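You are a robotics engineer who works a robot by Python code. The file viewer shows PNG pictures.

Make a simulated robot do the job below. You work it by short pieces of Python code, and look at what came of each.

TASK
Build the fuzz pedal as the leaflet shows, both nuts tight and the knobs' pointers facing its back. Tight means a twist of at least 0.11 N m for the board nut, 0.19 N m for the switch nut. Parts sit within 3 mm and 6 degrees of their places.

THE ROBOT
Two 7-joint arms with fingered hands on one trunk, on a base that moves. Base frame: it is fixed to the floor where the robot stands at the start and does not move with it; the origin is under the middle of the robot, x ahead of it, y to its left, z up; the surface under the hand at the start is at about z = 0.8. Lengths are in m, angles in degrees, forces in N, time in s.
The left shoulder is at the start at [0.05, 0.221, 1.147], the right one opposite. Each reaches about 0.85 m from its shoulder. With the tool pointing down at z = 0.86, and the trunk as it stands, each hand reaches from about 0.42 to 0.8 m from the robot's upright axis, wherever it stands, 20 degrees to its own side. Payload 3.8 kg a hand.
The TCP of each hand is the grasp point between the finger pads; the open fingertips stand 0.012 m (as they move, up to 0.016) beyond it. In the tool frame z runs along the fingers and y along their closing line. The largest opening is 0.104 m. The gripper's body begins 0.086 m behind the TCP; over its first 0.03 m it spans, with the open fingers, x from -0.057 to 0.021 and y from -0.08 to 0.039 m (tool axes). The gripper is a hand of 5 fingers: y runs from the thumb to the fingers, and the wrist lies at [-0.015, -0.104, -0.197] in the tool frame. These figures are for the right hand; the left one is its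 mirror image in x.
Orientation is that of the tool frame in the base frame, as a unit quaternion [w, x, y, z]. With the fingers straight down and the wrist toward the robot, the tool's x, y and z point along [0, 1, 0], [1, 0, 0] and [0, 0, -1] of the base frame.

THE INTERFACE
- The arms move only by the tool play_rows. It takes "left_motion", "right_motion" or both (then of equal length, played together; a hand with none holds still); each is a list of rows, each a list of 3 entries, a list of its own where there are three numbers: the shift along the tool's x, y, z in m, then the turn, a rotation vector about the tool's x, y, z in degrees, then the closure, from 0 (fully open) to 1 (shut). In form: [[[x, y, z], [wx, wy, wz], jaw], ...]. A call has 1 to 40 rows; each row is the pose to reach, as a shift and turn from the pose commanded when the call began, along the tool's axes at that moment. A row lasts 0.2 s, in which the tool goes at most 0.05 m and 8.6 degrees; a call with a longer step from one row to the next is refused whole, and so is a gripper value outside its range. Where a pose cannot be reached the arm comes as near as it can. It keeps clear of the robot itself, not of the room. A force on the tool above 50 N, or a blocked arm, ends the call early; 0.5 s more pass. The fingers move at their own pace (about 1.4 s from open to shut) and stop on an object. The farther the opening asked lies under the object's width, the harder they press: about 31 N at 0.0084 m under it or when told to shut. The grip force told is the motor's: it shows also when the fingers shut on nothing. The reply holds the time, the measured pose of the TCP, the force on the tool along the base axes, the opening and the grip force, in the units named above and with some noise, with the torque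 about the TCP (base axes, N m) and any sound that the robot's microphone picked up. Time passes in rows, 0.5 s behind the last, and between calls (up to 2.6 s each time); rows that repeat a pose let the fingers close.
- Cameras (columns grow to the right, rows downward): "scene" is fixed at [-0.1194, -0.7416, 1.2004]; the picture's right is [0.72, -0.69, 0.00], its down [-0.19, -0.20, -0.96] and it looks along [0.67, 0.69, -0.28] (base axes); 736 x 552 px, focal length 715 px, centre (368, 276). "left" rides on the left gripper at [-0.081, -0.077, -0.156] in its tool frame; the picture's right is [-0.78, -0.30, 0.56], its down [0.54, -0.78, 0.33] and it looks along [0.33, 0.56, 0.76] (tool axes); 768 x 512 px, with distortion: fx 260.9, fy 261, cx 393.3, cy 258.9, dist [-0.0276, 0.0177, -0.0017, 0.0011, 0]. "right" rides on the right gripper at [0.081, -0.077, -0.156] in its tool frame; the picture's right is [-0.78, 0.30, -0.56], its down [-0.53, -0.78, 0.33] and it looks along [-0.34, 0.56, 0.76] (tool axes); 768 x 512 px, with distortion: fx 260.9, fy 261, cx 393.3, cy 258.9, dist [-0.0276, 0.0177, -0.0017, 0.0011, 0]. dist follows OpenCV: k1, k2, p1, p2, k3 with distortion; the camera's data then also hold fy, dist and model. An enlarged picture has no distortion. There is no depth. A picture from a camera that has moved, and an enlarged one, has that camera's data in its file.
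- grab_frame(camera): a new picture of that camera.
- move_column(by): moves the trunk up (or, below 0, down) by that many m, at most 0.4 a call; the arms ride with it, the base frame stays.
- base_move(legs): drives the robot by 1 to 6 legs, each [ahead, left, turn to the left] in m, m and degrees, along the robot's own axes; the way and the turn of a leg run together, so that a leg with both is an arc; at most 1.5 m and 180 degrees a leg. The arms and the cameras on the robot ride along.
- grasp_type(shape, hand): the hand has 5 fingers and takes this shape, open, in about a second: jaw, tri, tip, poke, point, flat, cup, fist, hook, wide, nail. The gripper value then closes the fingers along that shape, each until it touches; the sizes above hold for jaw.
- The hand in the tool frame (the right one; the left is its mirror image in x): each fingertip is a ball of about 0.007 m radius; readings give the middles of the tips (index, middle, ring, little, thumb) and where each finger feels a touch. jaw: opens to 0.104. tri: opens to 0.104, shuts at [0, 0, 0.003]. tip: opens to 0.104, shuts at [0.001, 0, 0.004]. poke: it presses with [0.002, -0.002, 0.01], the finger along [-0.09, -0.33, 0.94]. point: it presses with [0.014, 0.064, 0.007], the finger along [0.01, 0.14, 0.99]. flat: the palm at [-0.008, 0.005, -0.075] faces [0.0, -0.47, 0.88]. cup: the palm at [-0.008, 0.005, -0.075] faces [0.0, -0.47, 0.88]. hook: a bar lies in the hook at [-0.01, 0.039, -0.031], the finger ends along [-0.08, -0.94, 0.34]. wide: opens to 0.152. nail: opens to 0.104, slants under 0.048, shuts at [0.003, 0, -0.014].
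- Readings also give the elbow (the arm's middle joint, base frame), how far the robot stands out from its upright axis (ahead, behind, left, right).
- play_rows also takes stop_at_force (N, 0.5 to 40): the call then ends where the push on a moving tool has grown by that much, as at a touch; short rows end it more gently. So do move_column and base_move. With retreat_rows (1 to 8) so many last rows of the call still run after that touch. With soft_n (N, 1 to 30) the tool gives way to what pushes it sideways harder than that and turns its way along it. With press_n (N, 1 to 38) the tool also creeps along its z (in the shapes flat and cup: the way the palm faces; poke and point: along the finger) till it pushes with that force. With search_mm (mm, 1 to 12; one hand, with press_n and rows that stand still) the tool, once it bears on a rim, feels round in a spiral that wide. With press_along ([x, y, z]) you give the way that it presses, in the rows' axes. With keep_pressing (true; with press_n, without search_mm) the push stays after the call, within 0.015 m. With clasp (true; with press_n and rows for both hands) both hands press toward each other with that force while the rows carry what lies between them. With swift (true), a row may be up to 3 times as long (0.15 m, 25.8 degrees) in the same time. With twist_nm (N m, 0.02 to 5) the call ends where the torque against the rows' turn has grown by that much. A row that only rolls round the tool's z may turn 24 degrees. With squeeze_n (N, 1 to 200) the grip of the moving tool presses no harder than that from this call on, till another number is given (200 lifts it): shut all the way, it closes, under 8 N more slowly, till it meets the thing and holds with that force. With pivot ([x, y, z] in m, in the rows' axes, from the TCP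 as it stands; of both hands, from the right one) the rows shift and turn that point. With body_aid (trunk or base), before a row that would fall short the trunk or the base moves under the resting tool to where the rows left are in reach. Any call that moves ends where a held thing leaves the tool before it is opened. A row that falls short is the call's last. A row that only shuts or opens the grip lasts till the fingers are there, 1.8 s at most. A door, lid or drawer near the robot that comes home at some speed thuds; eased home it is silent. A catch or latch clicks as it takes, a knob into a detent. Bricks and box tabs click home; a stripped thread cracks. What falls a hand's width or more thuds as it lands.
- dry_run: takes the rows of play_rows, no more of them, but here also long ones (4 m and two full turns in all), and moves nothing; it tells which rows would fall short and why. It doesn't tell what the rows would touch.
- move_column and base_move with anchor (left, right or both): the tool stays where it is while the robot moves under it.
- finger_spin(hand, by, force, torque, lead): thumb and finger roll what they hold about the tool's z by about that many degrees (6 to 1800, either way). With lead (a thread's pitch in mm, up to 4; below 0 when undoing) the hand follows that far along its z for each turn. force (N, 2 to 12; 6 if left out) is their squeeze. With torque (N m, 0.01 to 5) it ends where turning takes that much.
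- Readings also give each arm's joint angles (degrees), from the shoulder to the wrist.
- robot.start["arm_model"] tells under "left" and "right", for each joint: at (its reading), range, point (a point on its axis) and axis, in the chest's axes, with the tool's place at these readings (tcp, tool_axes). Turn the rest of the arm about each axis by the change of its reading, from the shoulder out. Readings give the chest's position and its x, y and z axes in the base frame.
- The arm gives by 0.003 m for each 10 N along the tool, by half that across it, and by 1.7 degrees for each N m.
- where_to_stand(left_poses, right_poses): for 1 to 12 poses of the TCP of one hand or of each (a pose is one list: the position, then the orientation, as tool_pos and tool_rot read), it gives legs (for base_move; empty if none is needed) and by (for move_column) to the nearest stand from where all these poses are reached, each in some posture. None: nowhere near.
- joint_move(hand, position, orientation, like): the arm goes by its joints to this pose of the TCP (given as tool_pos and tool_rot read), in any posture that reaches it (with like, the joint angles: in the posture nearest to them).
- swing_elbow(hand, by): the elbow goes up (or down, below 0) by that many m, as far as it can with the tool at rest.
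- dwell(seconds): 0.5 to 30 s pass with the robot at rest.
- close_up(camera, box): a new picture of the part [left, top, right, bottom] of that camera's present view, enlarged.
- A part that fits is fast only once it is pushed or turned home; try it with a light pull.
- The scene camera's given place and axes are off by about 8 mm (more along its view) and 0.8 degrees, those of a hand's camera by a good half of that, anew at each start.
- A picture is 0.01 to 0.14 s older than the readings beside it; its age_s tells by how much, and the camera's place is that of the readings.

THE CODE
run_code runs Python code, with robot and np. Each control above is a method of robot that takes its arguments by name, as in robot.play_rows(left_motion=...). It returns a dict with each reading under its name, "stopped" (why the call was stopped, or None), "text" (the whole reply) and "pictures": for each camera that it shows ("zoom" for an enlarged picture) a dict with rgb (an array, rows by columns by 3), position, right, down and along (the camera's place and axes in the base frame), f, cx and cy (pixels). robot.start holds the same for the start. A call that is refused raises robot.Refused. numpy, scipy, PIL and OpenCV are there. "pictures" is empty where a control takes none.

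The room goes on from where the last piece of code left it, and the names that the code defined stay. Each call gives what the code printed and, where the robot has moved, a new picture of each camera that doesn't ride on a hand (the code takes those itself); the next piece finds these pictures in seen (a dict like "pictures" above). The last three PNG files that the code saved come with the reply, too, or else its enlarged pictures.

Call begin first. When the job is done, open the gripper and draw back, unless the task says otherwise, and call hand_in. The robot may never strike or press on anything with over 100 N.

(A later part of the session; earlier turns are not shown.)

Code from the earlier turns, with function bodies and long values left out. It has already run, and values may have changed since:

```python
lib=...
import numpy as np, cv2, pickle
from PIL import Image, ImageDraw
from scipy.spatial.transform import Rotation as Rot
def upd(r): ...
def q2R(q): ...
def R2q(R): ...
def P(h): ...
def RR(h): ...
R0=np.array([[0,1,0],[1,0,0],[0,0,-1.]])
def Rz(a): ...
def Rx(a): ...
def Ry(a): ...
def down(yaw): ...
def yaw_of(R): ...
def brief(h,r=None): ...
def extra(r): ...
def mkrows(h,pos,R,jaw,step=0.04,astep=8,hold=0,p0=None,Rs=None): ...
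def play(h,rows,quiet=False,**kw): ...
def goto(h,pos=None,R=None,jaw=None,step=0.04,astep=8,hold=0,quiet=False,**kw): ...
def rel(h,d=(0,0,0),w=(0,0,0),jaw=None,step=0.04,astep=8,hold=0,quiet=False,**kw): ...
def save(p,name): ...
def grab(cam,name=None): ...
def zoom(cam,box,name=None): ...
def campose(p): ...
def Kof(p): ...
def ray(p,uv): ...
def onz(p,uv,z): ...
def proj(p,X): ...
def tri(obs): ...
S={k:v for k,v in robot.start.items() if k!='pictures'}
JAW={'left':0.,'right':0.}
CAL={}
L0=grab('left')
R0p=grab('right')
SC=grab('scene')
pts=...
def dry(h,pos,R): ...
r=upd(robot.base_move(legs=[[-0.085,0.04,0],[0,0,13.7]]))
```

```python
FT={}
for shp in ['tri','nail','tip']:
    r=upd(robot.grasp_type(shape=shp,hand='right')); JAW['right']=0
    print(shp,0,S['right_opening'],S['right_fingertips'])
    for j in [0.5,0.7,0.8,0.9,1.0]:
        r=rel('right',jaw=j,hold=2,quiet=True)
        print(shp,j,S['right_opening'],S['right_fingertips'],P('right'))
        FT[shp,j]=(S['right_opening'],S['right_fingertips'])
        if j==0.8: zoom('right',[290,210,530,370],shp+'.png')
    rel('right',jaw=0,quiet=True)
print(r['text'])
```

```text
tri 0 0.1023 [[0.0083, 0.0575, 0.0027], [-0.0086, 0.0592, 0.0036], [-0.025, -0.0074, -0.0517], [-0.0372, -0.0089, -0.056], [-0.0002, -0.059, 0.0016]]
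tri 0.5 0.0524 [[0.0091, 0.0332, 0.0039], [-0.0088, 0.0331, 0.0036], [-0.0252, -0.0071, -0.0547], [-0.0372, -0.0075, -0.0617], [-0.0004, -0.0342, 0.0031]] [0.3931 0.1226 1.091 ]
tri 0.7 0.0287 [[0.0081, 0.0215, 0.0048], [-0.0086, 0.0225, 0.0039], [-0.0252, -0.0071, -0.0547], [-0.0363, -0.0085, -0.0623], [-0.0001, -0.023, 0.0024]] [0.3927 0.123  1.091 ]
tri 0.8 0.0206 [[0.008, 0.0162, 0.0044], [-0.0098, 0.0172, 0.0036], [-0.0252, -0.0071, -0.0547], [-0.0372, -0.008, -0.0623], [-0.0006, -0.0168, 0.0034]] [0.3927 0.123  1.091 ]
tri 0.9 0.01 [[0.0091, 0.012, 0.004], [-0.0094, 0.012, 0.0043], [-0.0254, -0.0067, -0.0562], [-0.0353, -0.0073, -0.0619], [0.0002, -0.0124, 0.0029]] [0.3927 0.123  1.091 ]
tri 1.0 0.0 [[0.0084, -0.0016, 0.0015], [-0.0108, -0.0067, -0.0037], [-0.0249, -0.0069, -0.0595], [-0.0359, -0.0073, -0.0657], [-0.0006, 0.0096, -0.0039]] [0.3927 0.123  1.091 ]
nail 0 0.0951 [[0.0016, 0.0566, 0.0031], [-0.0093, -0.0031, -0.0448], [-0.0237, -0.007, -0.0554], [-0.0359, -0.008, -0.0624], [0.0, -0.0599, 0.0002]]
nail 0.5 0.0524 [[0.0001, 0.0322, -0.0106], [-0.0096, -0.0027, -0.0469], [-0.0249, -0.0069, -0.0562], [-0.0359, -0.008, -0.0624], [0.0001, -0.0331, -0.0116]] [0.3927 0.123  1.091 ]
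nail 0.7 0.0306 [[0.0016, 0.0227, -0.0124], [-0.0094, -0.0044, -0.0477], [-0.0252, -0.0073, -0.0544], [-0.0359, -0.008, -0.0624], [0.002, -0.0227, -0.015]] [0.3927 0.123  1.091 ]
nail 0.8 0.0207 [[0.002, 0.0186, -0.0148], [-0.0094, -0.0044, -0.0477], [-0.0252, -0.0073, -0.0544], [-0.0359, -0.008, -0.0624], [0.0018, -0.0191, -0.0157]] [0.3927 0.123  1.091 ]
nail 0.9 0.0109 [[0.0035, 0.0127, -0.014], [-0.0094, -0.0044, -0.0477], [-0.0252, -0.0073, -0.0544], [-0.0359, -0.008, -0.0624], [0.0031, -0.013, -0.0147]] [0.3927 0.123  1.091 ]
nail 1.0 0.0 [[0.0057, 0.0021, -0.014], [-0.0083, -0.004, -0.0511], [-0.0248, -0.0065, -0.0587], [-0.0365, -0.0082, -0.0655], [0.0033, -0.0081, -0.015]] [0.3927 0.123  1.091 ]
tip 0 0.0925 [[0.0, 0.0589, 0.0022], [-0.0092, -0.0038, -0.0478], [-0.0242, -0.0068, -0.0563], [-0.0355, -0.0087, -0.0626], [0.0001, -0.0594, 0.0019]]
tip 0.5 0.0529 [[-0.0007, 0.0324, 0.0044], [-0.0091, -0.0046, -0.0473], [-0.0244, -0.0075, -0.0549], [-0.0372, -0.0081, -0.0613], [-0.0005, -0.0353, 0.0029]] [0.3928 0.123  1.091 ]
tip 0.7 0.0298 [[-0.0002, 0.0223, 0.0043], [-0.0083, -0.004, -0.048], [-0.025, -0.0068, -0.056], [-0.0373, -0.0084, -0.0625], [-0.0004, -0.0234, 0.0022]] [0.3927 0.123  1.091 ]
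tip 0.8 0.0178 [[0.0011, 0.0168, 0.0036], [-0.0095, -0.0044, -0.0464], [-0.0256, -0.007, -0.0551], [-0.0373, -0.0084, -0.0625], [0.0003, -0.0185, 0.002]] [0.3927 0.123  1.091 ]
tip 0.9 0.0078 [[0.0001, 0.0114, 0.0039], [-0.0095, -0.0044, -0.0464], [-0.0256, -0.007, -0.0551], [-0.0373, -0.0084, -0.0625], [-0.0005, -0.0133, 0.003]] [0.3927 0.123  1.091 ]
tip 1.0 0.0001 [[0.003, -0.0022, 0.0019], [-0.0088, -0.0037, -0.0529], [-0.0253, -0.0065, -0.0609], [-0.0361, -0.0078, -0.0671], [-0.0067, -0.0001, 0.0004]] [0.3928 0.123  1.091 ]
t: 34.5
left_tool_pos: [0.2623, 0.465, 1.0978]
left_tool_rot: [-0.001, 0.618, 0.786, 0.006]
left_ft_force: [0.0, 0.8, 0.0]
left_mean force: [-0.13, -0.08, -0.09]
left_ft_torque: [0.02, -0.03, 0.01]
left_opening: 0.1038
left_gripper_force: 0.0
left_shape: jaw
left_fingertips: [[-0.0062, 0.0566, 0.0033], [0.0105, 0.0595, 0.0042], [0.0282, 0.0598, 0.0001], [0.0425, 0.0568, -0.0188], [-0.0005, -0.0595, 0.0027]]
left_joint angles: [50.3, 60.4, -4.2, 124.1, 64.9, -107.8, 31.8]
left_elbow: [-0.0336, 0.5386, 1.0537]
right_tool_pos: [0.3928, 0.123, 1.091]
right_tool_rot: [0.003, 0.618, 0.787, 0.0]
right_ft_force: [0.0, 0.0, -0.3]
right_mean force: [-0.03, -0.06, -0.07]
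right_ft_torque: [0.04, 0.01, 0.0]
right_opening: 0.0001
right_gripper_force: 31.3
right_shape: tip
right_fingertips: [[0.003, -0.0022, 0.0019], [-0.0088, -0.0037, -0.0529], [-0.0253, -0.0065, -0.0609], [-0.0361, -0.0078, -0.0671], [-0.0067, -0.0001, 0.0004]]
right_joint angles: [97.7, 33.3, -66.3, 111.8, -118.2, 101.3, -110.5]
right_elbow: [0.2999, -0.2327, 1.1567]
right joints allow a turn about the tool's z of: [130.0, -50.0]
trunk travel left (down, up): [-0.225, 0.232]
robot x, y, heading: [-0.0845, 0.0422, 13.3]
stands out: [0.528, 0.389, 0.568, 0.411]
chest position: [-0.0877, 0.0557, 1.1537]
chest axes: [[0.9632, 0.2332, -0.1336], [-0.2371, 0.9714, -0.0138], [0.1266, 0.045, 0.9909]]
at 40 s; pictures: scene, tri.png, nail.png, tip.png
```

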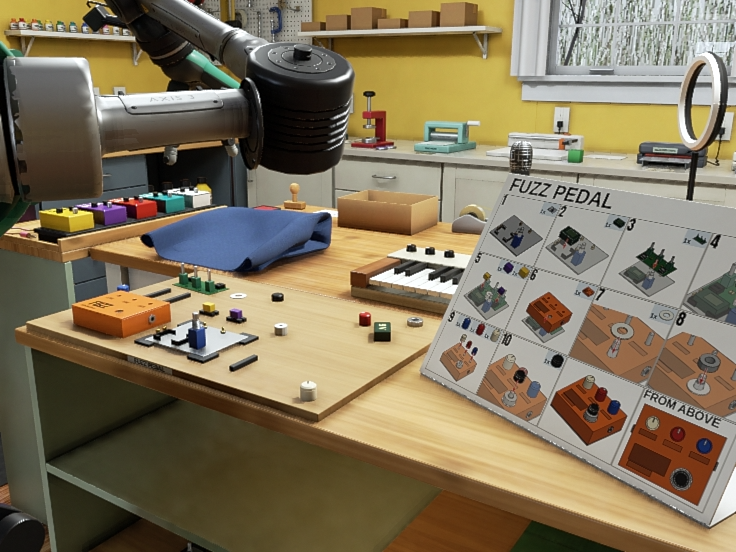

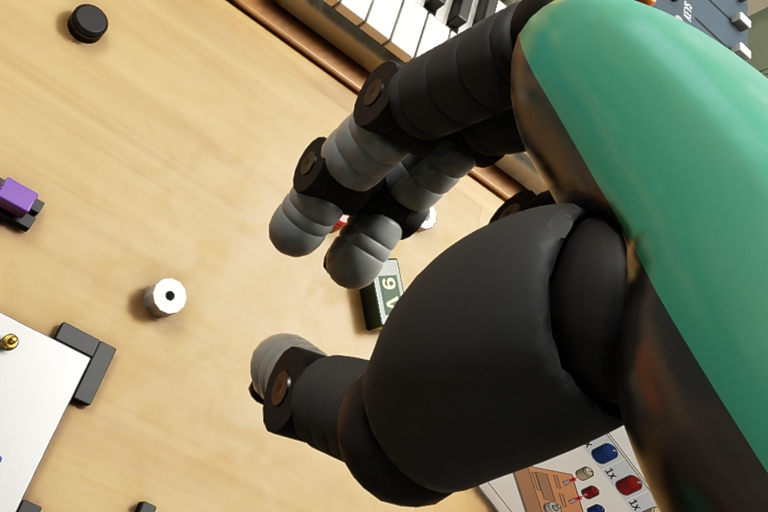

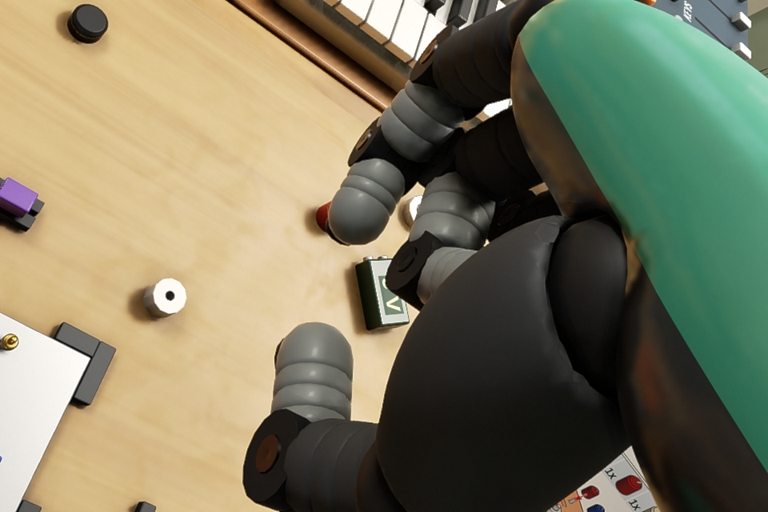

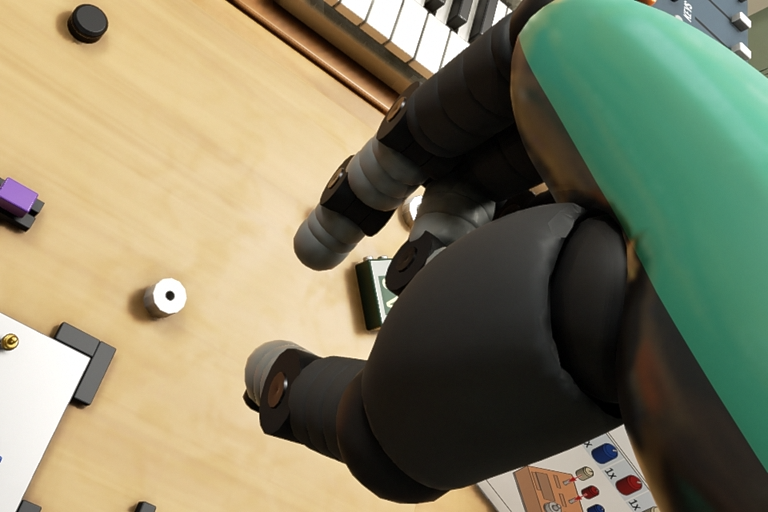

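```python
add=r'''
def okdry(h,pos,R):
    r=robot.dry_run(**{h+'_motion':mkrows(h,pos,R,JAW[h])})
    return ('every row is in reach' in r['text']), r['text'].split('\n')[0]
def safe_goto(h,pos,R,**kw):
    ok,t=okdry(h,pos,R)
    if not ok: print('NOT OK',t); return None
    return goto(h,pos,R,**kw)
def shots(h):
    p=grab(h); out=[p]
    for box in [[0,0,384,256],[384,0,768,256],[0,256,384,512],[384,256,768,512]]:
        out.append(zoom(h,box))
    for o in out: o['tool']=(P(h),RR(h))
    return out
'''
exec(add); open('lib.py','a').write(add)
V={'left':[],'right':[]}
poses=[([0.40,0.10,1.00],down(14)),([0.42,0.10,0.94],down(60)),([0.50,0.20,0.96],down(85)),([0.52,0.08,0.96],down(30)),([0.46,0.00,0.96],down(-10)),([0.38,0.08,0.95],down(-45)),([0.36,0.14,0.97],down(-70)),([0.40,0.16,0.94],down(0))]
for pos,R in poses:
    r=safe_goto('right',pos,R,hold=3)
    if r: V['right'].append(shots('right'))
im=np.vstack([np.hstack([V['right'][i+j][0]['rgb'] for j in range(2)]) for i in (0,2,4) if i+1<len(V['right'])])
Image.fromarray(im).save('m.png')
```

```text
right t 43.3 pos [0.4007 0.0999 1.    ] yaw 13.7 z [ 0.005 -0.004 -1.   ] F [-0.8, 0.4, 0.3] T [0.01, -0.01, -0.02] open 0.0965 grip 0.0 stopped None
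   > left_mean force: [0.67, -0.47, 0.11]
   > right_mean force: [-0.34, -0.08, -0.18]
   > right joints allow a turn about the tool's z of: [300.0, -50.0]
right t 46.2 pos [0.4212 0.1006 0.9416] yaw 60.0 z [ 0.005  0.003 -1.   ] F [-0.3, -0.3, -0.7] T [0.0, 0.01, -0.01] open 0.0965 grip 0.1 stopped None
   > left_mean force: [0.13, -0.18, 0.19]
   > right_mean force: [-0.24, 0.24, -0.3]
   > right joints allow a turn about the tool's z of: [350.0, 0.0]
NOT OK right hand would fall short: row 2, 3, 4 (row 2: joint 7 at its end (1 is at the shoulder); short by 0.034 m and 7.0 degrees; another posture of the arm reaches the last pose; with body_aid the robot looks for a place from which the rows are in reach)
right t 48.8 pos [0.5198 0.0798 0.958 ] yaw 30.3 z [ 0.  0. -1.] F [0.8, 0.2, 0.6] T [0.01, -0.02, 0.01] open 0.0965 grip 0.1 stopped None
   > left_mean force: [-0.11, -0.17, 0.23]
   > right_mean force: [0.31, 0.29, 0.23]
   > right joints allow a turn about the tool's z of: [130.0, -20.0]
right t 51.7 pos [0.4598 0.0002 0.9599] yaw -10.3 z [-0.007 -0.001 -1.   ] F [0.1, -0.8, 0.2] T [-0.02, 0.01, 0.0] open 0.0965 grip 0.0 stopped None
   > left_mean force: [0.12, 0.24, -0.3]
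   > right_mean force: [-0.1, -0.29, -0.2]
   > right joints allow a turn about the tool's z of: [290.0, -60.0]
right t 54.6 pos [0.38   0.0801 0.9519] yaw -44.8 z [-0.003  0.003 -1.   ] F [-0.6, 0.1, 0.1] T [-0.01, -0.01, 0.0] open 0.0965 grip 0.0 stopped None
   > left_mean force: [0.16, 0.06, -0.18]
   > right_mean force: [-0.22, 0.16, 0.34]
   > right joints allow a turn about the tool's z of: [240.0, -110.0]
right t 57.4 pos [0.3584 0.138  0.9694] yaw -70.1 z [ 0.006 -0.001 -1.   ] F [-0.2, -0.5, 0.4] T [-0.03, -0.03, -0.01] open 0.0965 grip 0.1 stopped None
   > left_mean force: [0.11, -0.05, -0.18]
   > right_mean force: [0.17, -0.06, 0.03]
   > right joints allow a turn about the tool's z of: [220.0, -140.0]
right t 60.8 pos [0.4013 0.1611 0.9394] yaw 0.2 z [-0.003 -0.003 -1.   ] F [-0.1, -0.2, -0.9] T [-0.04, 0.0, -0.02] open 0.0965 grip 0.1 stopped None
   > left_mean force: [0.02, -0.06, -0.22]
   > right_mean force: [0.43, 0.04, 0.09]
   > right joints allow a turn about the tool's z of: [290.0, -70.0]
at 62 s; pictures: scene, m.png
```

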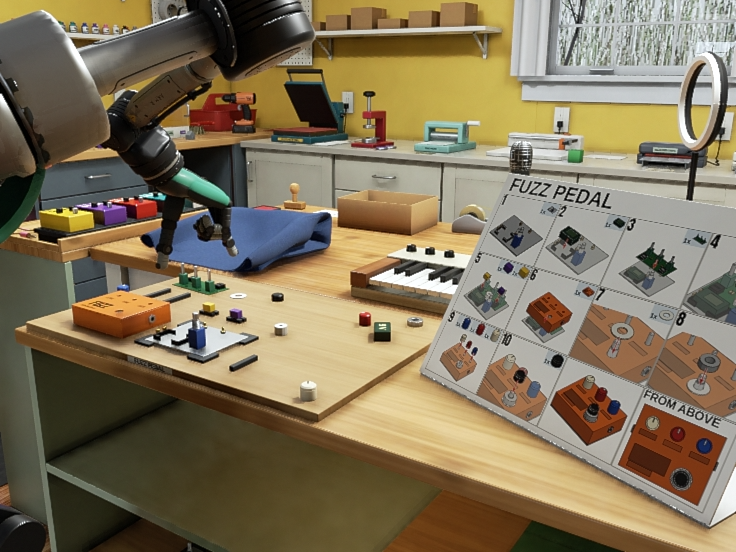

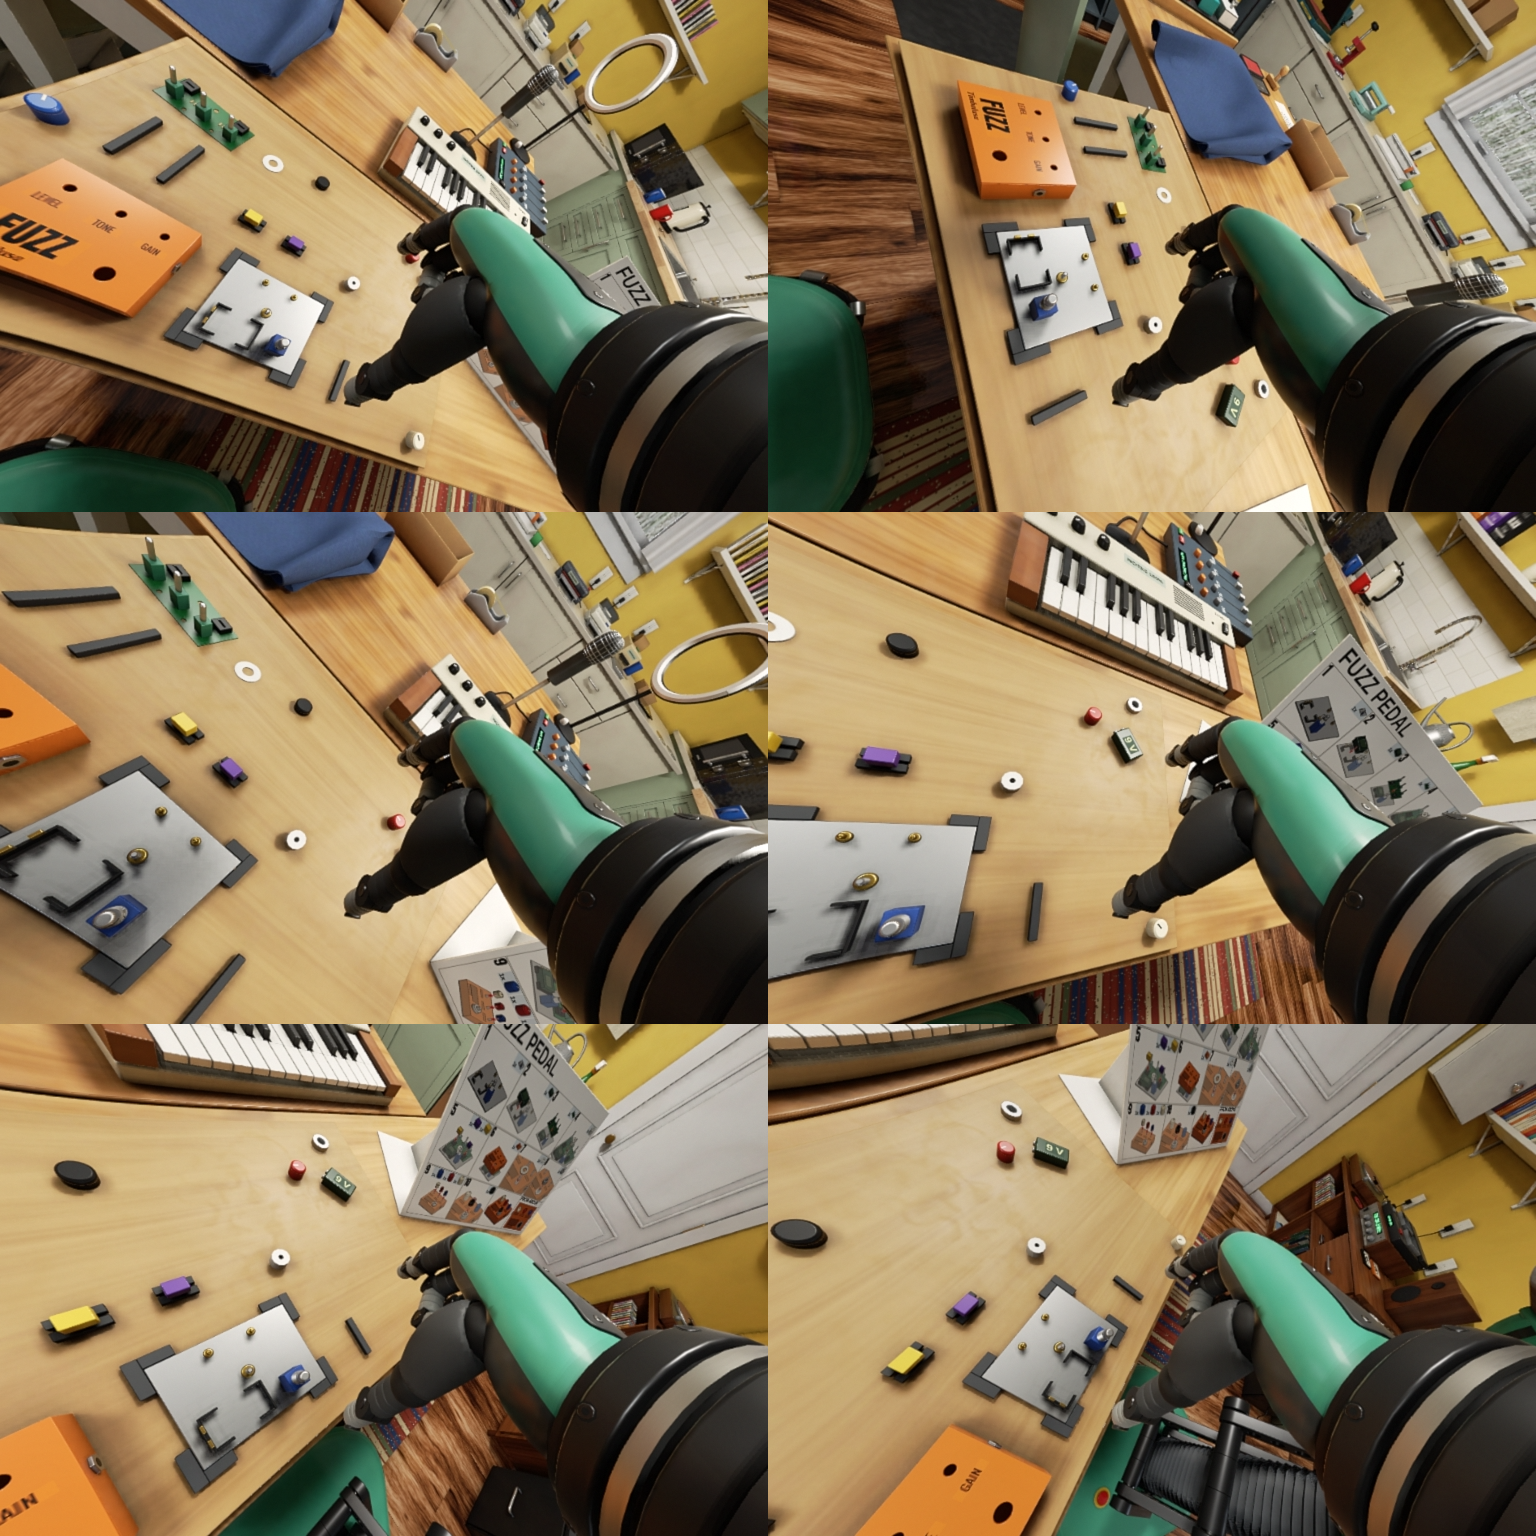

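```python
add=r'''
def extra(r):
    known=('t:','left_','right_','trunk travel','robot x','stands out','chest ','left joints allow','right joints allow')
    for l in r['text'].split('\n'):
        if not l.startswith(known) or 'touch' in l: print('   >',l)
def brief(h,r=None):
    R=RR(h)
    print(h[0],'t',S['t'],'pos',P(h),'yaw %.1f'%yaw_of(R),'z',R[:2,2].round(3),'F',S.get(h+'_mean force') or S[h+'_ft_force'],'T',S[h+'_ft_torque'],'open',S[h+'_opening'],'grip',S[h+'_gripper_force'],'stop',S.get('stopped'))
def upd(r):
    for k in list(S):
        if 'mean' in k or 'touch' in k or 'allow' in k: S.pop(k)
    S.update({k:v for k,v in r.items() if k not in ('pictures',)}); return r
'''
exec(add); open('lib.py','a').write(add)
poses=[([0.46,0.14,0.97],Ry(-20)@down(20)),([0.42,0.08,0.96],Rx(-20)@down(30)),([0.36,0.05,0.96],Ry(18)@down(0)),([0.34,-0.14,1.0],down(-50))]
for pos,R in poses:
    r=safe_goto('right',pos,R,hold=3)
    if r: V['right'].append(shots('right'))
p=grab('right','right.png')
uv=proj(p,[0.58,-0.50,0.99]); print(uv)
zoom('right',[uv[0]-96,uv[1]-64,uv[0]+96,uv[1]+64],'z1.png')
```

```text
r t 65.3 pos [0.4616 0.1408 0.969 ] yaw 21.2 z [0.341 0.007] F [0.51, 0.29, 0.18] T [-0.01, 0.01, 0.02] open 0.0965 grip 0.1 stop None
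r t 67.8 pos [0.4186 0.0798 0.9608] yaw 28.2 z [ 0.001 -0.347] F [-0.61, -0.23, -0.1] T [0.0, -0.02, 0.03] open 0.0965 grip 0.0 stop None
r t 70.7 pos [0.3594 0.05   0.9586] yaw 0.1 z [-0.311  0.004] F [-0.38, -0.23, 0.17] T [-0.04, 0.0, 0.01] open 0.0965 grip 0.0 stop None
r t 74.0 pos [ 0.3405 -0.1395  1.0013] yaw -49.7 z [ 0.003 -0.003] F [-0.2, -0.44, -0.13] T [-0.02, -0.02, -0.01] open 0.0965 grip 0.0 stop None
[484.6083 106.2991]
at 75 s; pictures: scene, right.png, z1.png
```

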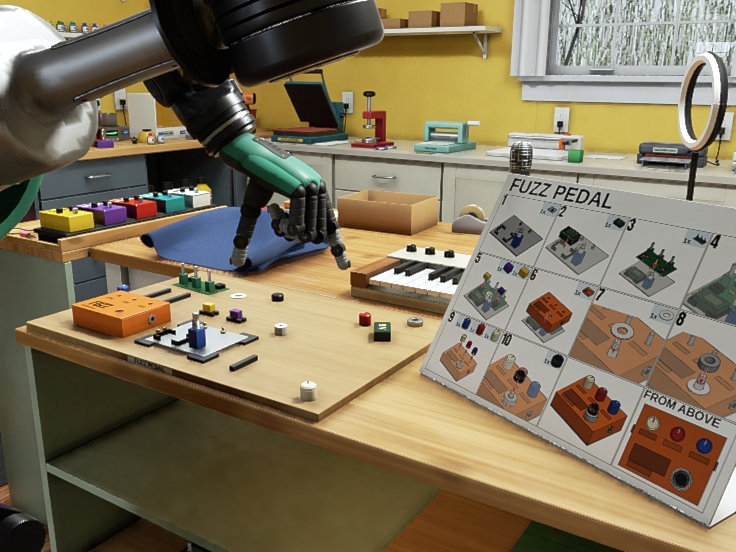

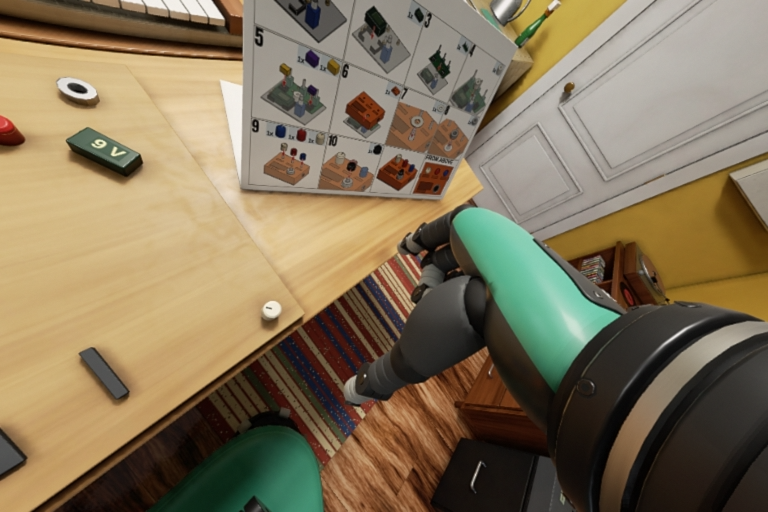

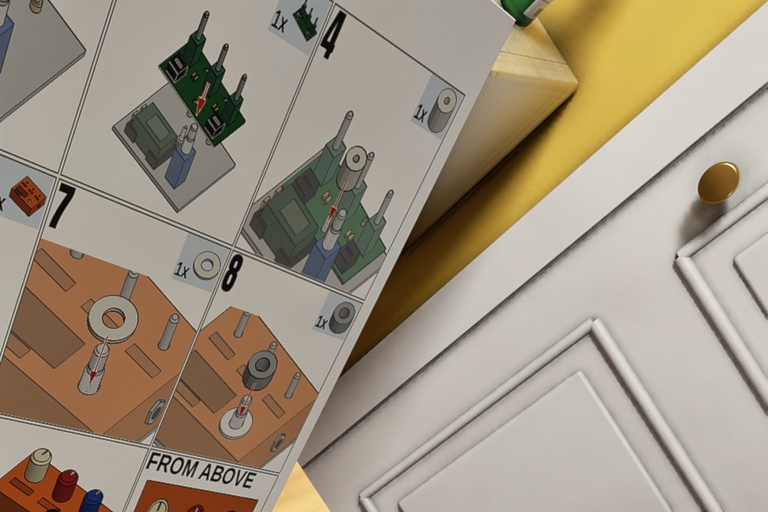

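```python
upd(robot.grasp_type(shape='tip',hand='left')); JAW['left']=0
poses=[([0.40,0.34,1.00],down(14)),([0.42,0.28,0.95],down(-30)),([0.44,0.24,0.94],down(-70)),([0.53,0.20,0.96],down(-45)),([0.54,0.32,0.96],down(0)),([0.48,0.40,0.96],down(30)),([0.40,0.28,0.96],down(55)),([0.44,0.20,0.94],down(14)),([0.48,0.24,0.97],Ry(-20)@down(0)),([0.42,0.26,0.96],Rx(20)@down(-10)),([0.38,0.28,0.97],Ry(15)@down(10))]
for pos,R in poses:
    r=safe_goto('left',pos,R,hold=3)
    if r: V['left'].append(shots('left')); print(S.get("left joints allow a turn about the tool's z of"))
im=np.vstack([np.hstack([V['left'][i+j][0]['rgb'] for j in range(2)]) for i in (0,2,4) if i+1<len(V['left'])])
Image.fromarray(im).save('m.png')
pickle.dump(V,open('V.pkl','wb'))
```

```text
l t 81.5 pos [0.4007 0.3393 0.9975] yaw 14.0 z [-0.002  0.001] F [0.34, -0.3, 0.02] T [0.0, 0.0, 0.01] open 0.0978 grip 0.1 stop None
[190.0, -150.0]
l t 84.3 pos [0.4203 0.28   0.9516] yaw -29.8 z [-0.001 -0.005] F [0.41, -0.1, -0.22] T [0.01, 0.01, -0.01] open 0.0978 grip 0.1 stop None
[120.0, -180.0]
l t 87.4 pos [0.4402 0.2384 0.938 ] yaw -70.2 z [0.006 0.003] F [0.08, -0.02, -0.09] T [0.01, 0.01, -0.01] open 0.0978 grip 0.0 stop None
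[60.0, -210.0]
l t 90.1 pos [0.5307 0.2016 0.9605] yaw -45.0 z [-0.003  0.003] F [0.48, 0.04, 0.06] T [-0.04, -0.03, 0.04] open 0.0978 grip 0.1 stop None
[30.0, -120.0]
l t 92.9 pos [0.5383 0.3195 0.9592] yaw 0.0 z [ 0.    -0.006] F [-0.09, 0.19, 0.17] T [-0.02, 0.0, -0.02] open 0.0978 grip 0.1 stop None
[60.0, -90.0]
l t 95.4 pos [0.4827 0.3986 0.9594] yaw 30.0 z [-0.002  0.008] F [-0.3, 0.2, 0.59] T [0.01, 0.01, 0.02] open 0.0978 grip 0.1 stop None
[110.0, -90.0]
l t 97.8 pos [0.3984 0.2809 0.9609] yaw 55.1 z [-0.001 -0.004] F [-0.62, -0.62, -0.91] T [0.0, 0.04, 0.0] open 0.0978 grip 0.1 stop None
[250.0, -100.0]
l t 100.7 pos [0.4405 0.2014 0.9422] yaw 13.8 z [ 0.006 -0.002] F [0.27, -0.48, -0.1] T [0.01, 0.01, -0.02] open 0.0978 grip 0.0 stop None
[150.0, -120.0]
l t 103.0 pos [0.4794 0.2394 0.9687] yaw 0.1 z [0.338 0.005] F [0.29, 0.06, 0.16] T [-0.02, -0.02, 0.0] open 0.0978 grip 0.1 stop None
[200.0, -130.0]
l t 105.9 pos [0.4213 0.2598 0.9604] yaw -9.4 z [-0.002  0.343] F [-0.08, 0.04, -0.33] T [0.01, 0.02, -0.01] open 0.0978 grip 0.1 stop None
[140.0, -150.0]
l t 108.4 pos [0.3795 0.2797 0.969 ] yaw 10.4 z [-0.255 -0.001] F [-0.48, -0.08, -0.15] T [0.02, 0.01, 0.01] open 0.0978 grip 0.0 stop None
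[130.0, -120.0]
at 109 s; pictures: scene, m.png
```

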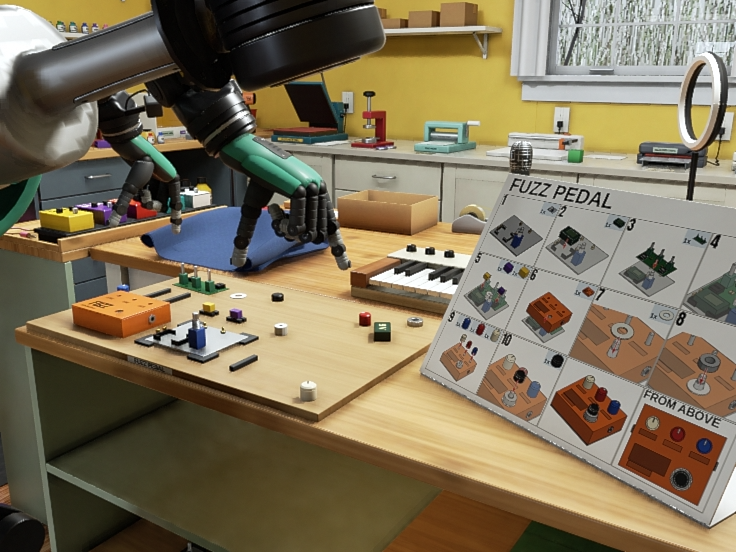

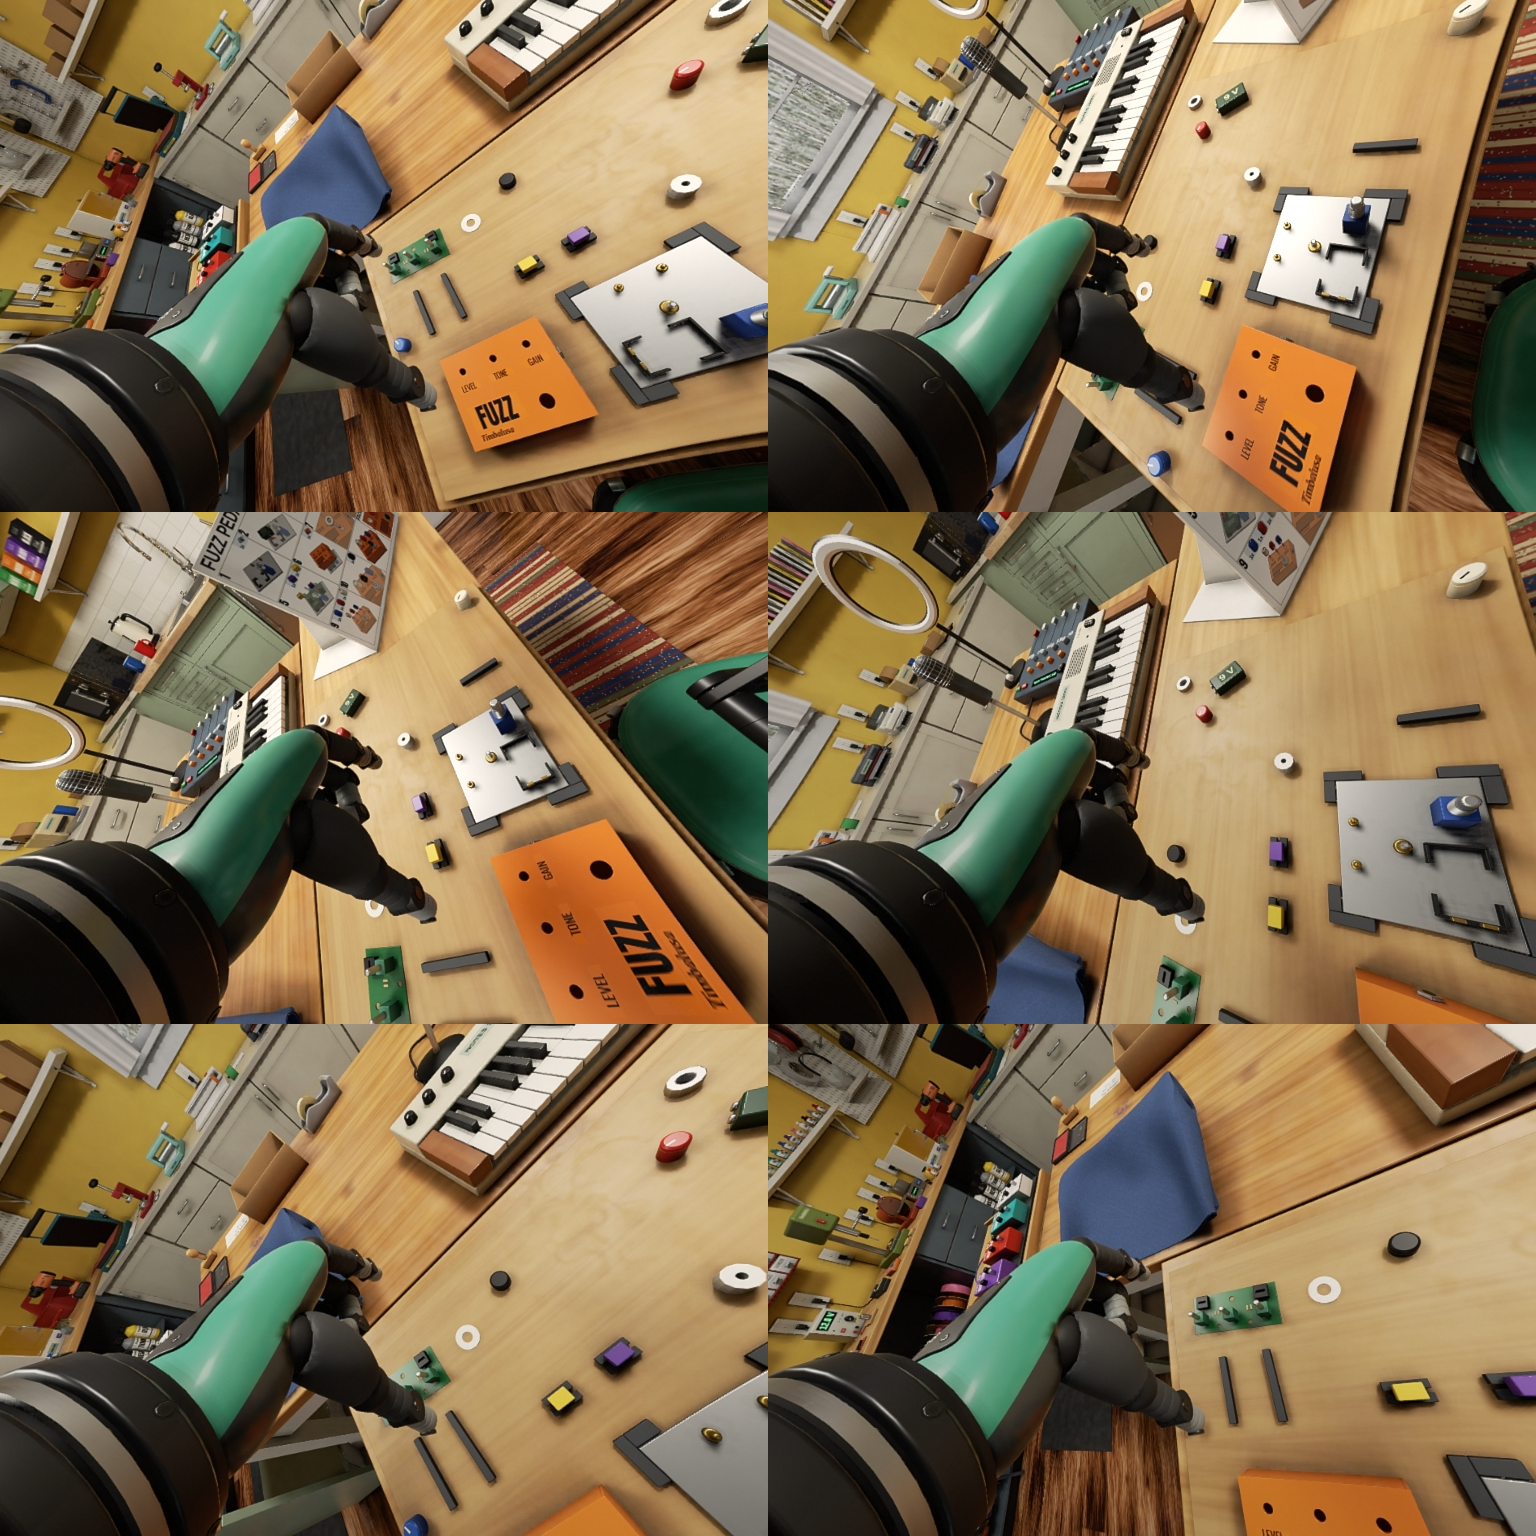

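```python
import time
from scipy.optimize import least_squares
t0=time.time()
sift=cv2.SIFT_create(nfeatures=900,contrastThreshold=0.02)
views=[]
for h in ['left','right']:
    for sh in V[h]:
        N=[];D=[]
        for p in sh[1:]:
            g=cv2.cvtColor(np.asarray(p['rgb']).astype(np.uint8),cv2.COLOR_RGB2GRAY)
            kp,de=sift.detectAndCompute(g,None)
            if de is None: continue
            uv=np.array([k.pt for k in kp])+0.5-0.25
            N.append((uv-[p['cx'],p['cy']])/p['f']); D.append(de)
        de=np.vstack(D); de=np.sqrt(de/de.sum(1,keepdims=True)).astype(np.float32)
        p=sh[0]; Rc=np.array([p['right'],p['down'],p['along']],float).T; u,s,vt=np.linalg.svd(Rc)
        views.append(dict(h=h,n=np.vstack(N),d=de,c=np.array(p['position'],float),R=u@vt))
print(time.time()-t0,[len(v['n']) for v in views])
print([(p['f'],p['cx'],p['cy']) for p in V['left'][0]])
M=[]
for i in range(len(views)):
    for j in range(i):
        a,b=views[i],views[j]
        sim=a['d']@b['d'].T
        k=sim.argmax(1); s1=sim[np.arange(len(k)),k]; kb=sim.argmax(0)
        sim[np.arange(len(k)),k]=0; s2=sim.max(1)
        ok=(np.sqrt(2-2*np.minimum(s1,1))<0.75*np.sqrt(2-2*np.minimum(s2,1)))&(kb[k]==np.arange(len(k)))
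        ia=np.where(ok)[0]; ib=k[ok]
        if len(ia)==0: continue
        da=np.c_[a['n'][ia],np.ones(len(ia))]@a['R'].T; db=np.c_[b['n'][ib],np.ones(len(ib))]@b['R'].T
        da/=np.linalg.norm(da,axis=1,keepdims=True); db/=np.linalg.norm(db,axis=1,keepdims=True)
        t=b['c']-a['c']; t/=np.linalg.norm(t)
        e=np.einsum('ij,ij->i',np.cross(t,da),db)/np.sqrt((np.cross(t,da)**2).sum(1)+(np.cross(t,db)**2).sum(1))
        same=(a['h']==b['h'])&(np.linalg.norm(a['n'][ia]-b['n'][ib],axis=1)<0.02)
        g=(np.abs(e)<0.03)&~same
        M+= [(i,x,j,y) for x,y in zip(ia[g],ib[g])]
M=np.array(M); print(len(M),time.time()-t0)
```

```text
16.530630350112915 [2823, 2507, 2879, 2106, 2243, 2260, 2430, 2328, 2880, 2783, 2805, 3122, 3071, 2310, 2734, 2978, 2762, 3047, 2644, 3204, 3159, 3600]
[(260.9, 393.3, 258.9), (517.4, 775.7, 515.7), (517.5, 29.0, 515.8), (514.3, 773.2, 5.5), (514.3, 31.3, 5.5)]
22017 37.42769980430603
at 109 s; pictures: none, as the robot has not moved
```

```python
na=np.array([np.r_[views[i]['n'][x],1] for i,x,j,y in M]); nb=np.array([np.r_[views[j]['n'][y],1] for i,x,j,y in M])
na/=np.linalg.norm(na,axis=1,keepdims=True); nb/=np.linalg.norm(nb,axis=1,keepdims=True)
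nv=len(views)
def cams(x):
    Cs=[];Rs=[]
    for i,v in enumerate(views):
        k=x[:6] if v['h']=='left' else x[6:12]
        if len(x)>12: k=k+x[12+6*i:18+6*i]
        Cs.append(v['c']+v['R']@k[3:6]); Rs.append(v['R']@Rot.from_rotvec(k[:3]).as_matrix())
    return np.array(Cs),np.array(Rs)
def epi(x,sel):
    Cs,Rs=cams(x); i=M[sel,0]; j=M[sel,2]
    da=np.einsum('nij,nj->ni',Rs[i],na[sel]); db=np.einsum('nij,nj->ni',Rs[j],nb[sel])
    t=Cs[j]-Cs[i]; ca=np.cross(t,da); cb=np.cross(t,db)
    return (ca*db).sum(1)/np.sqrt((ca**2).sum(1)+(cb**2).sum(1))
x=np.zeros(12); sel=np.arange(len(M))
for fs in [0.005,0.002,0.001]:
    x=least_squares(lambda x:epi(x,sel),x,loss='cauchy',f_scale=fs).x
    e=epi(x,sel); print(np.degrees(x[:3]),x[3:6]*1000,np.degrees(x[6:9]),x[9:12]*1000,np.median(abs(e)))
x12=x.copy()
sel=np.where(abs(e)<0.005)[0]; print(len(sel))
sig=np.tile([0.0005]*3+[0.0003]*3,nv)
def f(x):
    e=epi(x,sel); s=0.001
    e=np.sign(e)*s*np.sqrt(np.log1p((e/s)**2))
    return np.r_[e/0.002,x[12:]/sig]
xx=least_squares(f,np.r_[x12,np.zeros(6*nv)],x_scale=1e-3,max_nfev=15).x
print(np.degrees(xx[:3]),xx[3:6]*1000,np.degrees(xx[6:9]),xx[9:12]*1000,np.median(abs(epi(xx,sel))))
pv=xx[12:].reshape(-1,6); print(np.c_[np.degrees(pv[:,:3]),pv[:,3:]*1000].round(2))
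```

```text
[-0.4521  0.3128  0.337 ] [ 0.0929 -3.013  -0.7995] [0.0609 0.2639 0.5726] [2.6885 1.772  0.8876] 0.0009187491604942452
[-0.4556  0.3072  0.36  ] [ 0.1115 -3.195  -0.8434] [0.0681 0.2668 0.5966] [2.7111 1.8354 0.9348] 0.0009011338794591416
[-0.4415  0.3073  0.3831] [ 0.1188 -3.282  -0.8632] [0.0587 0.2774 0.6201] [2.6903 1.7605 0.9446] 0.0008887895524990692
20197
[-0.4342  0.2624  0.3398] [-0.0151 -2.9638 -1.3004] [0.1289 0.291  0.5799] [2.6994 2.2546 0.5601] 0.0003031506668787893
[[-0.01  0.    0.   -0.29  0.01  0.62]
 [-0.    0.03 -0.03  0.12 -0.04  1.1 ]
 [ 0.01 -0.01  0.01  0.9   0.36  0.15]
 [ 0.    0.04  0.    0.85 -0.14 -1.15]
 [ 0.04 -0.    0.03  0.03  0.17 -0.43]
 [-0.02  0.03  0.01  0.18 -0.17  0.07]
 [-0.02 -0.01 -0.03 -0.34 -0.01 -0.24]
 [-0.03 -0.01  0.01 -0.38 -0.09  0.  ]
 [ 0.02 -0.03 -0.01 -0.36 -0.18 -0.39]
 [ 0.    0.04  0.01 -0.36  0.08  0.1 ]
 [ 0.   -0.09 -0.   -0.35  0.01  0.17]
 [-0.01 -0.02  0.06 -0.29  0.12  0.62]
 [-0.03 -0.04  0.03 -0.14  0.35  0.93]
 [-0.02  0.01 -0.04  0.8   0.29  0.58]
 [-0.03 -0.03 -0.07 -0.37 -0.38 -0.55]
 [-0.05 -0.02  0.   -0.26 -0.8   0.01]
 [ 0.02 -0.02 -0.04 -0.37 -0.63  0.25]
 [ 0.    0.02  0.04  0.71 -0.82 -0.95]
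 [ 0.03  0.06 -0.01 -0.03  0.51 -1.34]
 [ 0.04  0.01 -0.03 -0.18  0.63  0.48]
 [-0.01  0.02  0.01 -0.    0.56 -0.36]
 [ 0.05 -0.01  0.05  0.14  0.17  0.32]]
at 109 s; pictures: none, as the robot has not moved
```

```python
allV=V['left']+V['right']
def fit(sigr,sigt,foc=False):
    sig=np.tile([sigr]*3+[sigt]*3,nv)
    def f(x):
        e=epi(x,sel); s=0.0007
        e=np.sign(e)*s*np.sqrt(np.log1p((e/s)**2))
        return np.r_[e/0.001,x[12:]/sig]
    return least_squares(f,xx,x_scale=1e-3,max_nfev=15).x
x2=fit(0.0007,0.001)
print(np.degrees(x2[:3]),x2[3:6]*1000,np.degrees(x2[6:9]),x2[9:12]*1000,np.median(abs(epi(x2,sel))))
pv=x2[12:].reshape(-1,6)
for i,v in enumerate(views):
    tp,tR=allV[i][0]['tool']
    print(v['h'][0],tp,'%.0f'%yaw_of(tR),(v['R']@pv[i,3:]*1000).round(2),np.degrees(v['R']@pv[i,:3]).round(2),(tR.T@(v['c']-tp)*1000).round(1))
```

```text
[-0.4349  0.2663  0.3188] [-0.0512 -2.8826 -1.3123] [0.1454 0.2903 0.5623] [2.7511 2.2801 0.5976] 0.0002729031362537982
l [0.4007 0.3393 0.9975] 14 [ 0.44  0.57 -0.49] [-0.01  0.01 -0.01] [ -82.6  -77.2 -155.2]
l [0.4203 0.28   0.9516] -30 [ 0.71  0.02 -1.27] [-0.06  0.01  0.01] [ -82.1  -76.2 -155. ]
l [0.4402 0.2384 0.938 ] -70 [-0.63  0.32 -1.05] [-0.03 -0.03 -0.  ] [ -80.1  -76.8 -157.3]
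l [0.5307 0.2016 0.9605] -45 [-1.58 -0.37  0.71] [ 0.02  0.03 -0.01] [ -80.2  -77.  -154.5]
l [0.5383 0.3195 0.9592] 0 [-0.77 -0.01  0.5 ] [ 0.01 -0.01 -0.06] [ -82.4  -75.6 -155. ]
l [0.4827 0.3986 0.9594] 30 [ 0.15 -0.39 -0.1 ] [-0.02  0.04 -0.01] [ -80.3  -76.9 -155.5]
l [0.3984 0.2809 0.9609] 55 [-0.28  0.27  0.64] [-0.03 -0.02  0.05] [ -81.4  -76.3 -155. ]
l [0.4405 0.2014 0.9422] 14 [0.31 0.34 0.31] [0.03 0.05 0.02] [ -81.6  -76.8 -153.9]
l [0.4794 0.2394 0.9687] 0 [-0.18  0.06  0.73] [ 0.01 -0.03  0.01] [ -81.4  -77.1 -154.1]
l [0.4213 0.2598 0.9604] -9 [0.26 0.39 0.18] [-0.03  0.04 -0.02] [ -81.8  -77.9 -154.5]
l [0.3795 0.2797 0.969 ] 10 [ 0.24  0.36 -0.12] [ 0.08 -0.04  0.02] [ -80.9  -76.5 -155.4]
r [0.4007 0.0999 1.    ] 14 [ 0.15 -0.07 -0.85] [ 0.06  0.   -0.05] [  81.4  -77.5 -157.7]
r [0.4212 0.1006 0.9416] 60 [ 0.6   0.01 -1.36] [-0.    0.05 -0.04] [  81.4  -78.5 -156.5]
r [0.5198 0.0798 0.958 ] 30 [ 1.03 -0.96 -0.24] [-0.04 -0.    0.03] [  82.6  -78.6 -156.2]
r [0.4598 0.0002 0.9599] -10 [-0.07  0.97  0.47] [-0.01  0.07  0.05] [  80.3  -77.2 -156.2]
r [0.38   0.0801 0.9519] -45 [1.01 0.03 0.2 ] [ 0.05  0.04 -0.02] [  80.7  -78.9 -155.4]
r [0.3584 0.138  0.9694] -70 [ 1.08 -0.34 -0.04] [0.02 0.06 0.07] [  82.4  -79.4 -155.5]
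r [0.4013 0.1611 0.9394] 0 [0.34 0.27 1.49] [ 0.01 -0.02 -0.04] [  81.4  -78.3 -153.8]
r [0.4616 0.1408 0.969 ] 21 [-1.59 -0.06  0.49] [-0.04 -0.07 -0.02] [  81.7  -78.3 -156.1]
r [0.4186 0.0798 0.9608] 28 [-0.11 -0.83 -0.56] [ 0.02 -0.03  0.05] [  82.4  -76.9 -157.7]
r [0.3594 0.05   0.9586] 0 [-0.64 -0.12  0.28] [-0.03 -0.02 -0.02] [  82.   -77.1 -156.6]
r [ 0.3405 -0.1395  1.0013] -50 [-0.5  -0.45  0.07] [ 0.   -0.11 -0.01] [  82.5  -78.9 -155.6]
at 109 s; pictures: none, as the robot has not moved
```

```python
CAL['left']=x2[:6].copy(); CAL['right']=x2[6:12].copy(); pickle.dump(CAL,open('CAL.pkl','wb'))
def chk(h):
    p=grab(h); print('   t',S['t'],'tool',P(h),S[h+'_tool_rot'],'cam',p['position'],(RR(h).T@(p['position']-P(h))*1000).round(1))
chk('left')
upd(robot.dwell(seconds=1)); chk('left')
goto('left',[0.42,0.26,0.95],down(0),hold=3); chk('left')
for i in range(3): upd(robot.dwell(seconds=0.5)); chk('left')
for i in range(4):
    rel('left',[0.002,0,0],hold=2,quiet=True); chk('left')
    upd(robot.dwell(seconds=0.5)); chk('left')
for i in range(2):
    rel('left',[-0.004,0,0],hold=2,quiet=True); chk('left')
    upd(robot.dwell(seconds=0.5)); chk('left')
```

```text
t 108.4 tool [0.3795 0.2797 0.969 ] [-0.098, 0.637, 0.76, -0.083] cam [0.3598 0.1868 1.135 ] [ -81.   -76.6 -155.4]
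   t 112.4 tool [0.3795 0.2798 0.9691] [-0.099, 0.637, 0.76, -0.083] cam [0.3598 0.1868 1.135 ] [ -80.8  -76.9 -155.3]
l t 113.9 pos [0.4184 0.26   0.9504] yaw -0.1 z [-0.004 -0.004] F [0.3, -0.12, -0.29] T [0.01, 0.01, 0.01] open 0.0978 grip 0.1 stop None
   t 113.9 tool [0.4184 0.26   0.9504] [0.0, 0.708, 0.707, -0.003] cam [0.3424 0.1797 1.108 ] [ -81.1  -76.6 -156.9]
   t 114.7 tool [0.4183 0.2601 0.9504] [-0.001, 0.708, 0.706, -0.004] cam [0.3424 0.1798 1.108 ] [ -81.2  -76.8 -156.7]
   t 115.5 tool [0.4183 0.26   0.9504] [-0.001, 0.708, 0.706, -0.004] cam [0.3424 0.1797 1.108 ] [ -81.2  -76.8 -156.7]
   t 116.3 tool [0.4183 0.26   0.9504] [-0.001, 0.708, 0.706, -0.004] cam [0.3424 0.1797 1.108 ] [ -81.2  -76.8 -156.7]
   t 117.2 tool [0.4213 0.2596 0.95  ] [-0.001, 0.708, 0.706, -0.004] cam [0.3449 0.179  1.1067] [ -81.5  -77.3 -155.8]
   t 118.0 tool [0.4212 0.2598 0.95  ] [-0.001, 0.708, 0.706, -0.004] cam [0.345  0.1791 1.1067] [ -81.6  -77.1 -155.8]
   t 119.0 tool [0.423  0.2604 0.9496] [-0.001, 0.708, 0.706, -0.004] cam [0.3474 0.1791 1.1079] [ -82.2  -76.5 -157.4]
   t 119.9 tool [0.4232 0.2604 0.9501] [-0.001, 0.708, 0.706, -0.004] cam [0.3474 0.1791 1.1079] [ -82.2  -76.7 -156.9]
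   t 120.8 tool [0.426  0.2604 0.9499] [-0.001, 0.708, 0.706, -0.004] cam [0.3489 0.1792 1.1066] [ -82.1  -78.  -155.8]
   t 121.6 tool [0.426  0.2604 0.9499] [-0.001, 0.708, 0.706, -0.004] cam [0.3489 0.1792 1.1066] [ -82.1  -78.  -155.8]
   t 122.5 tool [0.4278 0.2598 0.9505] [-0.002, 0.708, 0.706, -0.004] cam [0.3511 0.1788 1.1057] [ -81.7  -77.8 -154.3]
   t 123.3 tool [0.4278 0.2596 0.9507] [-0.001, 0.708, 0.706, -0.004] cam [0.351  0.1786 1.1057] [ -81.9  -77.7 -154.1]
   t 124.2 tool [0.4259 0.2599 0.9497] [0.001, 0.708, 0.706, -0.003] cam [0.3467 0.1798 1.1052] [ -81.2  -79.4 -154.8]
   t 125.0 tool [0.4259 0.26   0.9494] [0.001, 0.708, 0.706, -0.003] cam [0.3466 0.18   1.1052] [ -81.1  -79.5 -155.1]
   t 125.9 tool [0.4191 0.2609 0.9505] [0.001, 0.707, 0.707, -0.003] cam [0.3447 0.1791 1.1047] [ -82.7  -74.8 -153.5]
   t 126.7 tool [0.4192 0.2605 0.9505] [0.001, 0.708, 0.706, -0.003] cam [0.3446 0.179  1.1048] [ -82.6  -74.8 -153.6]
at 127 s; pictures: scene
```

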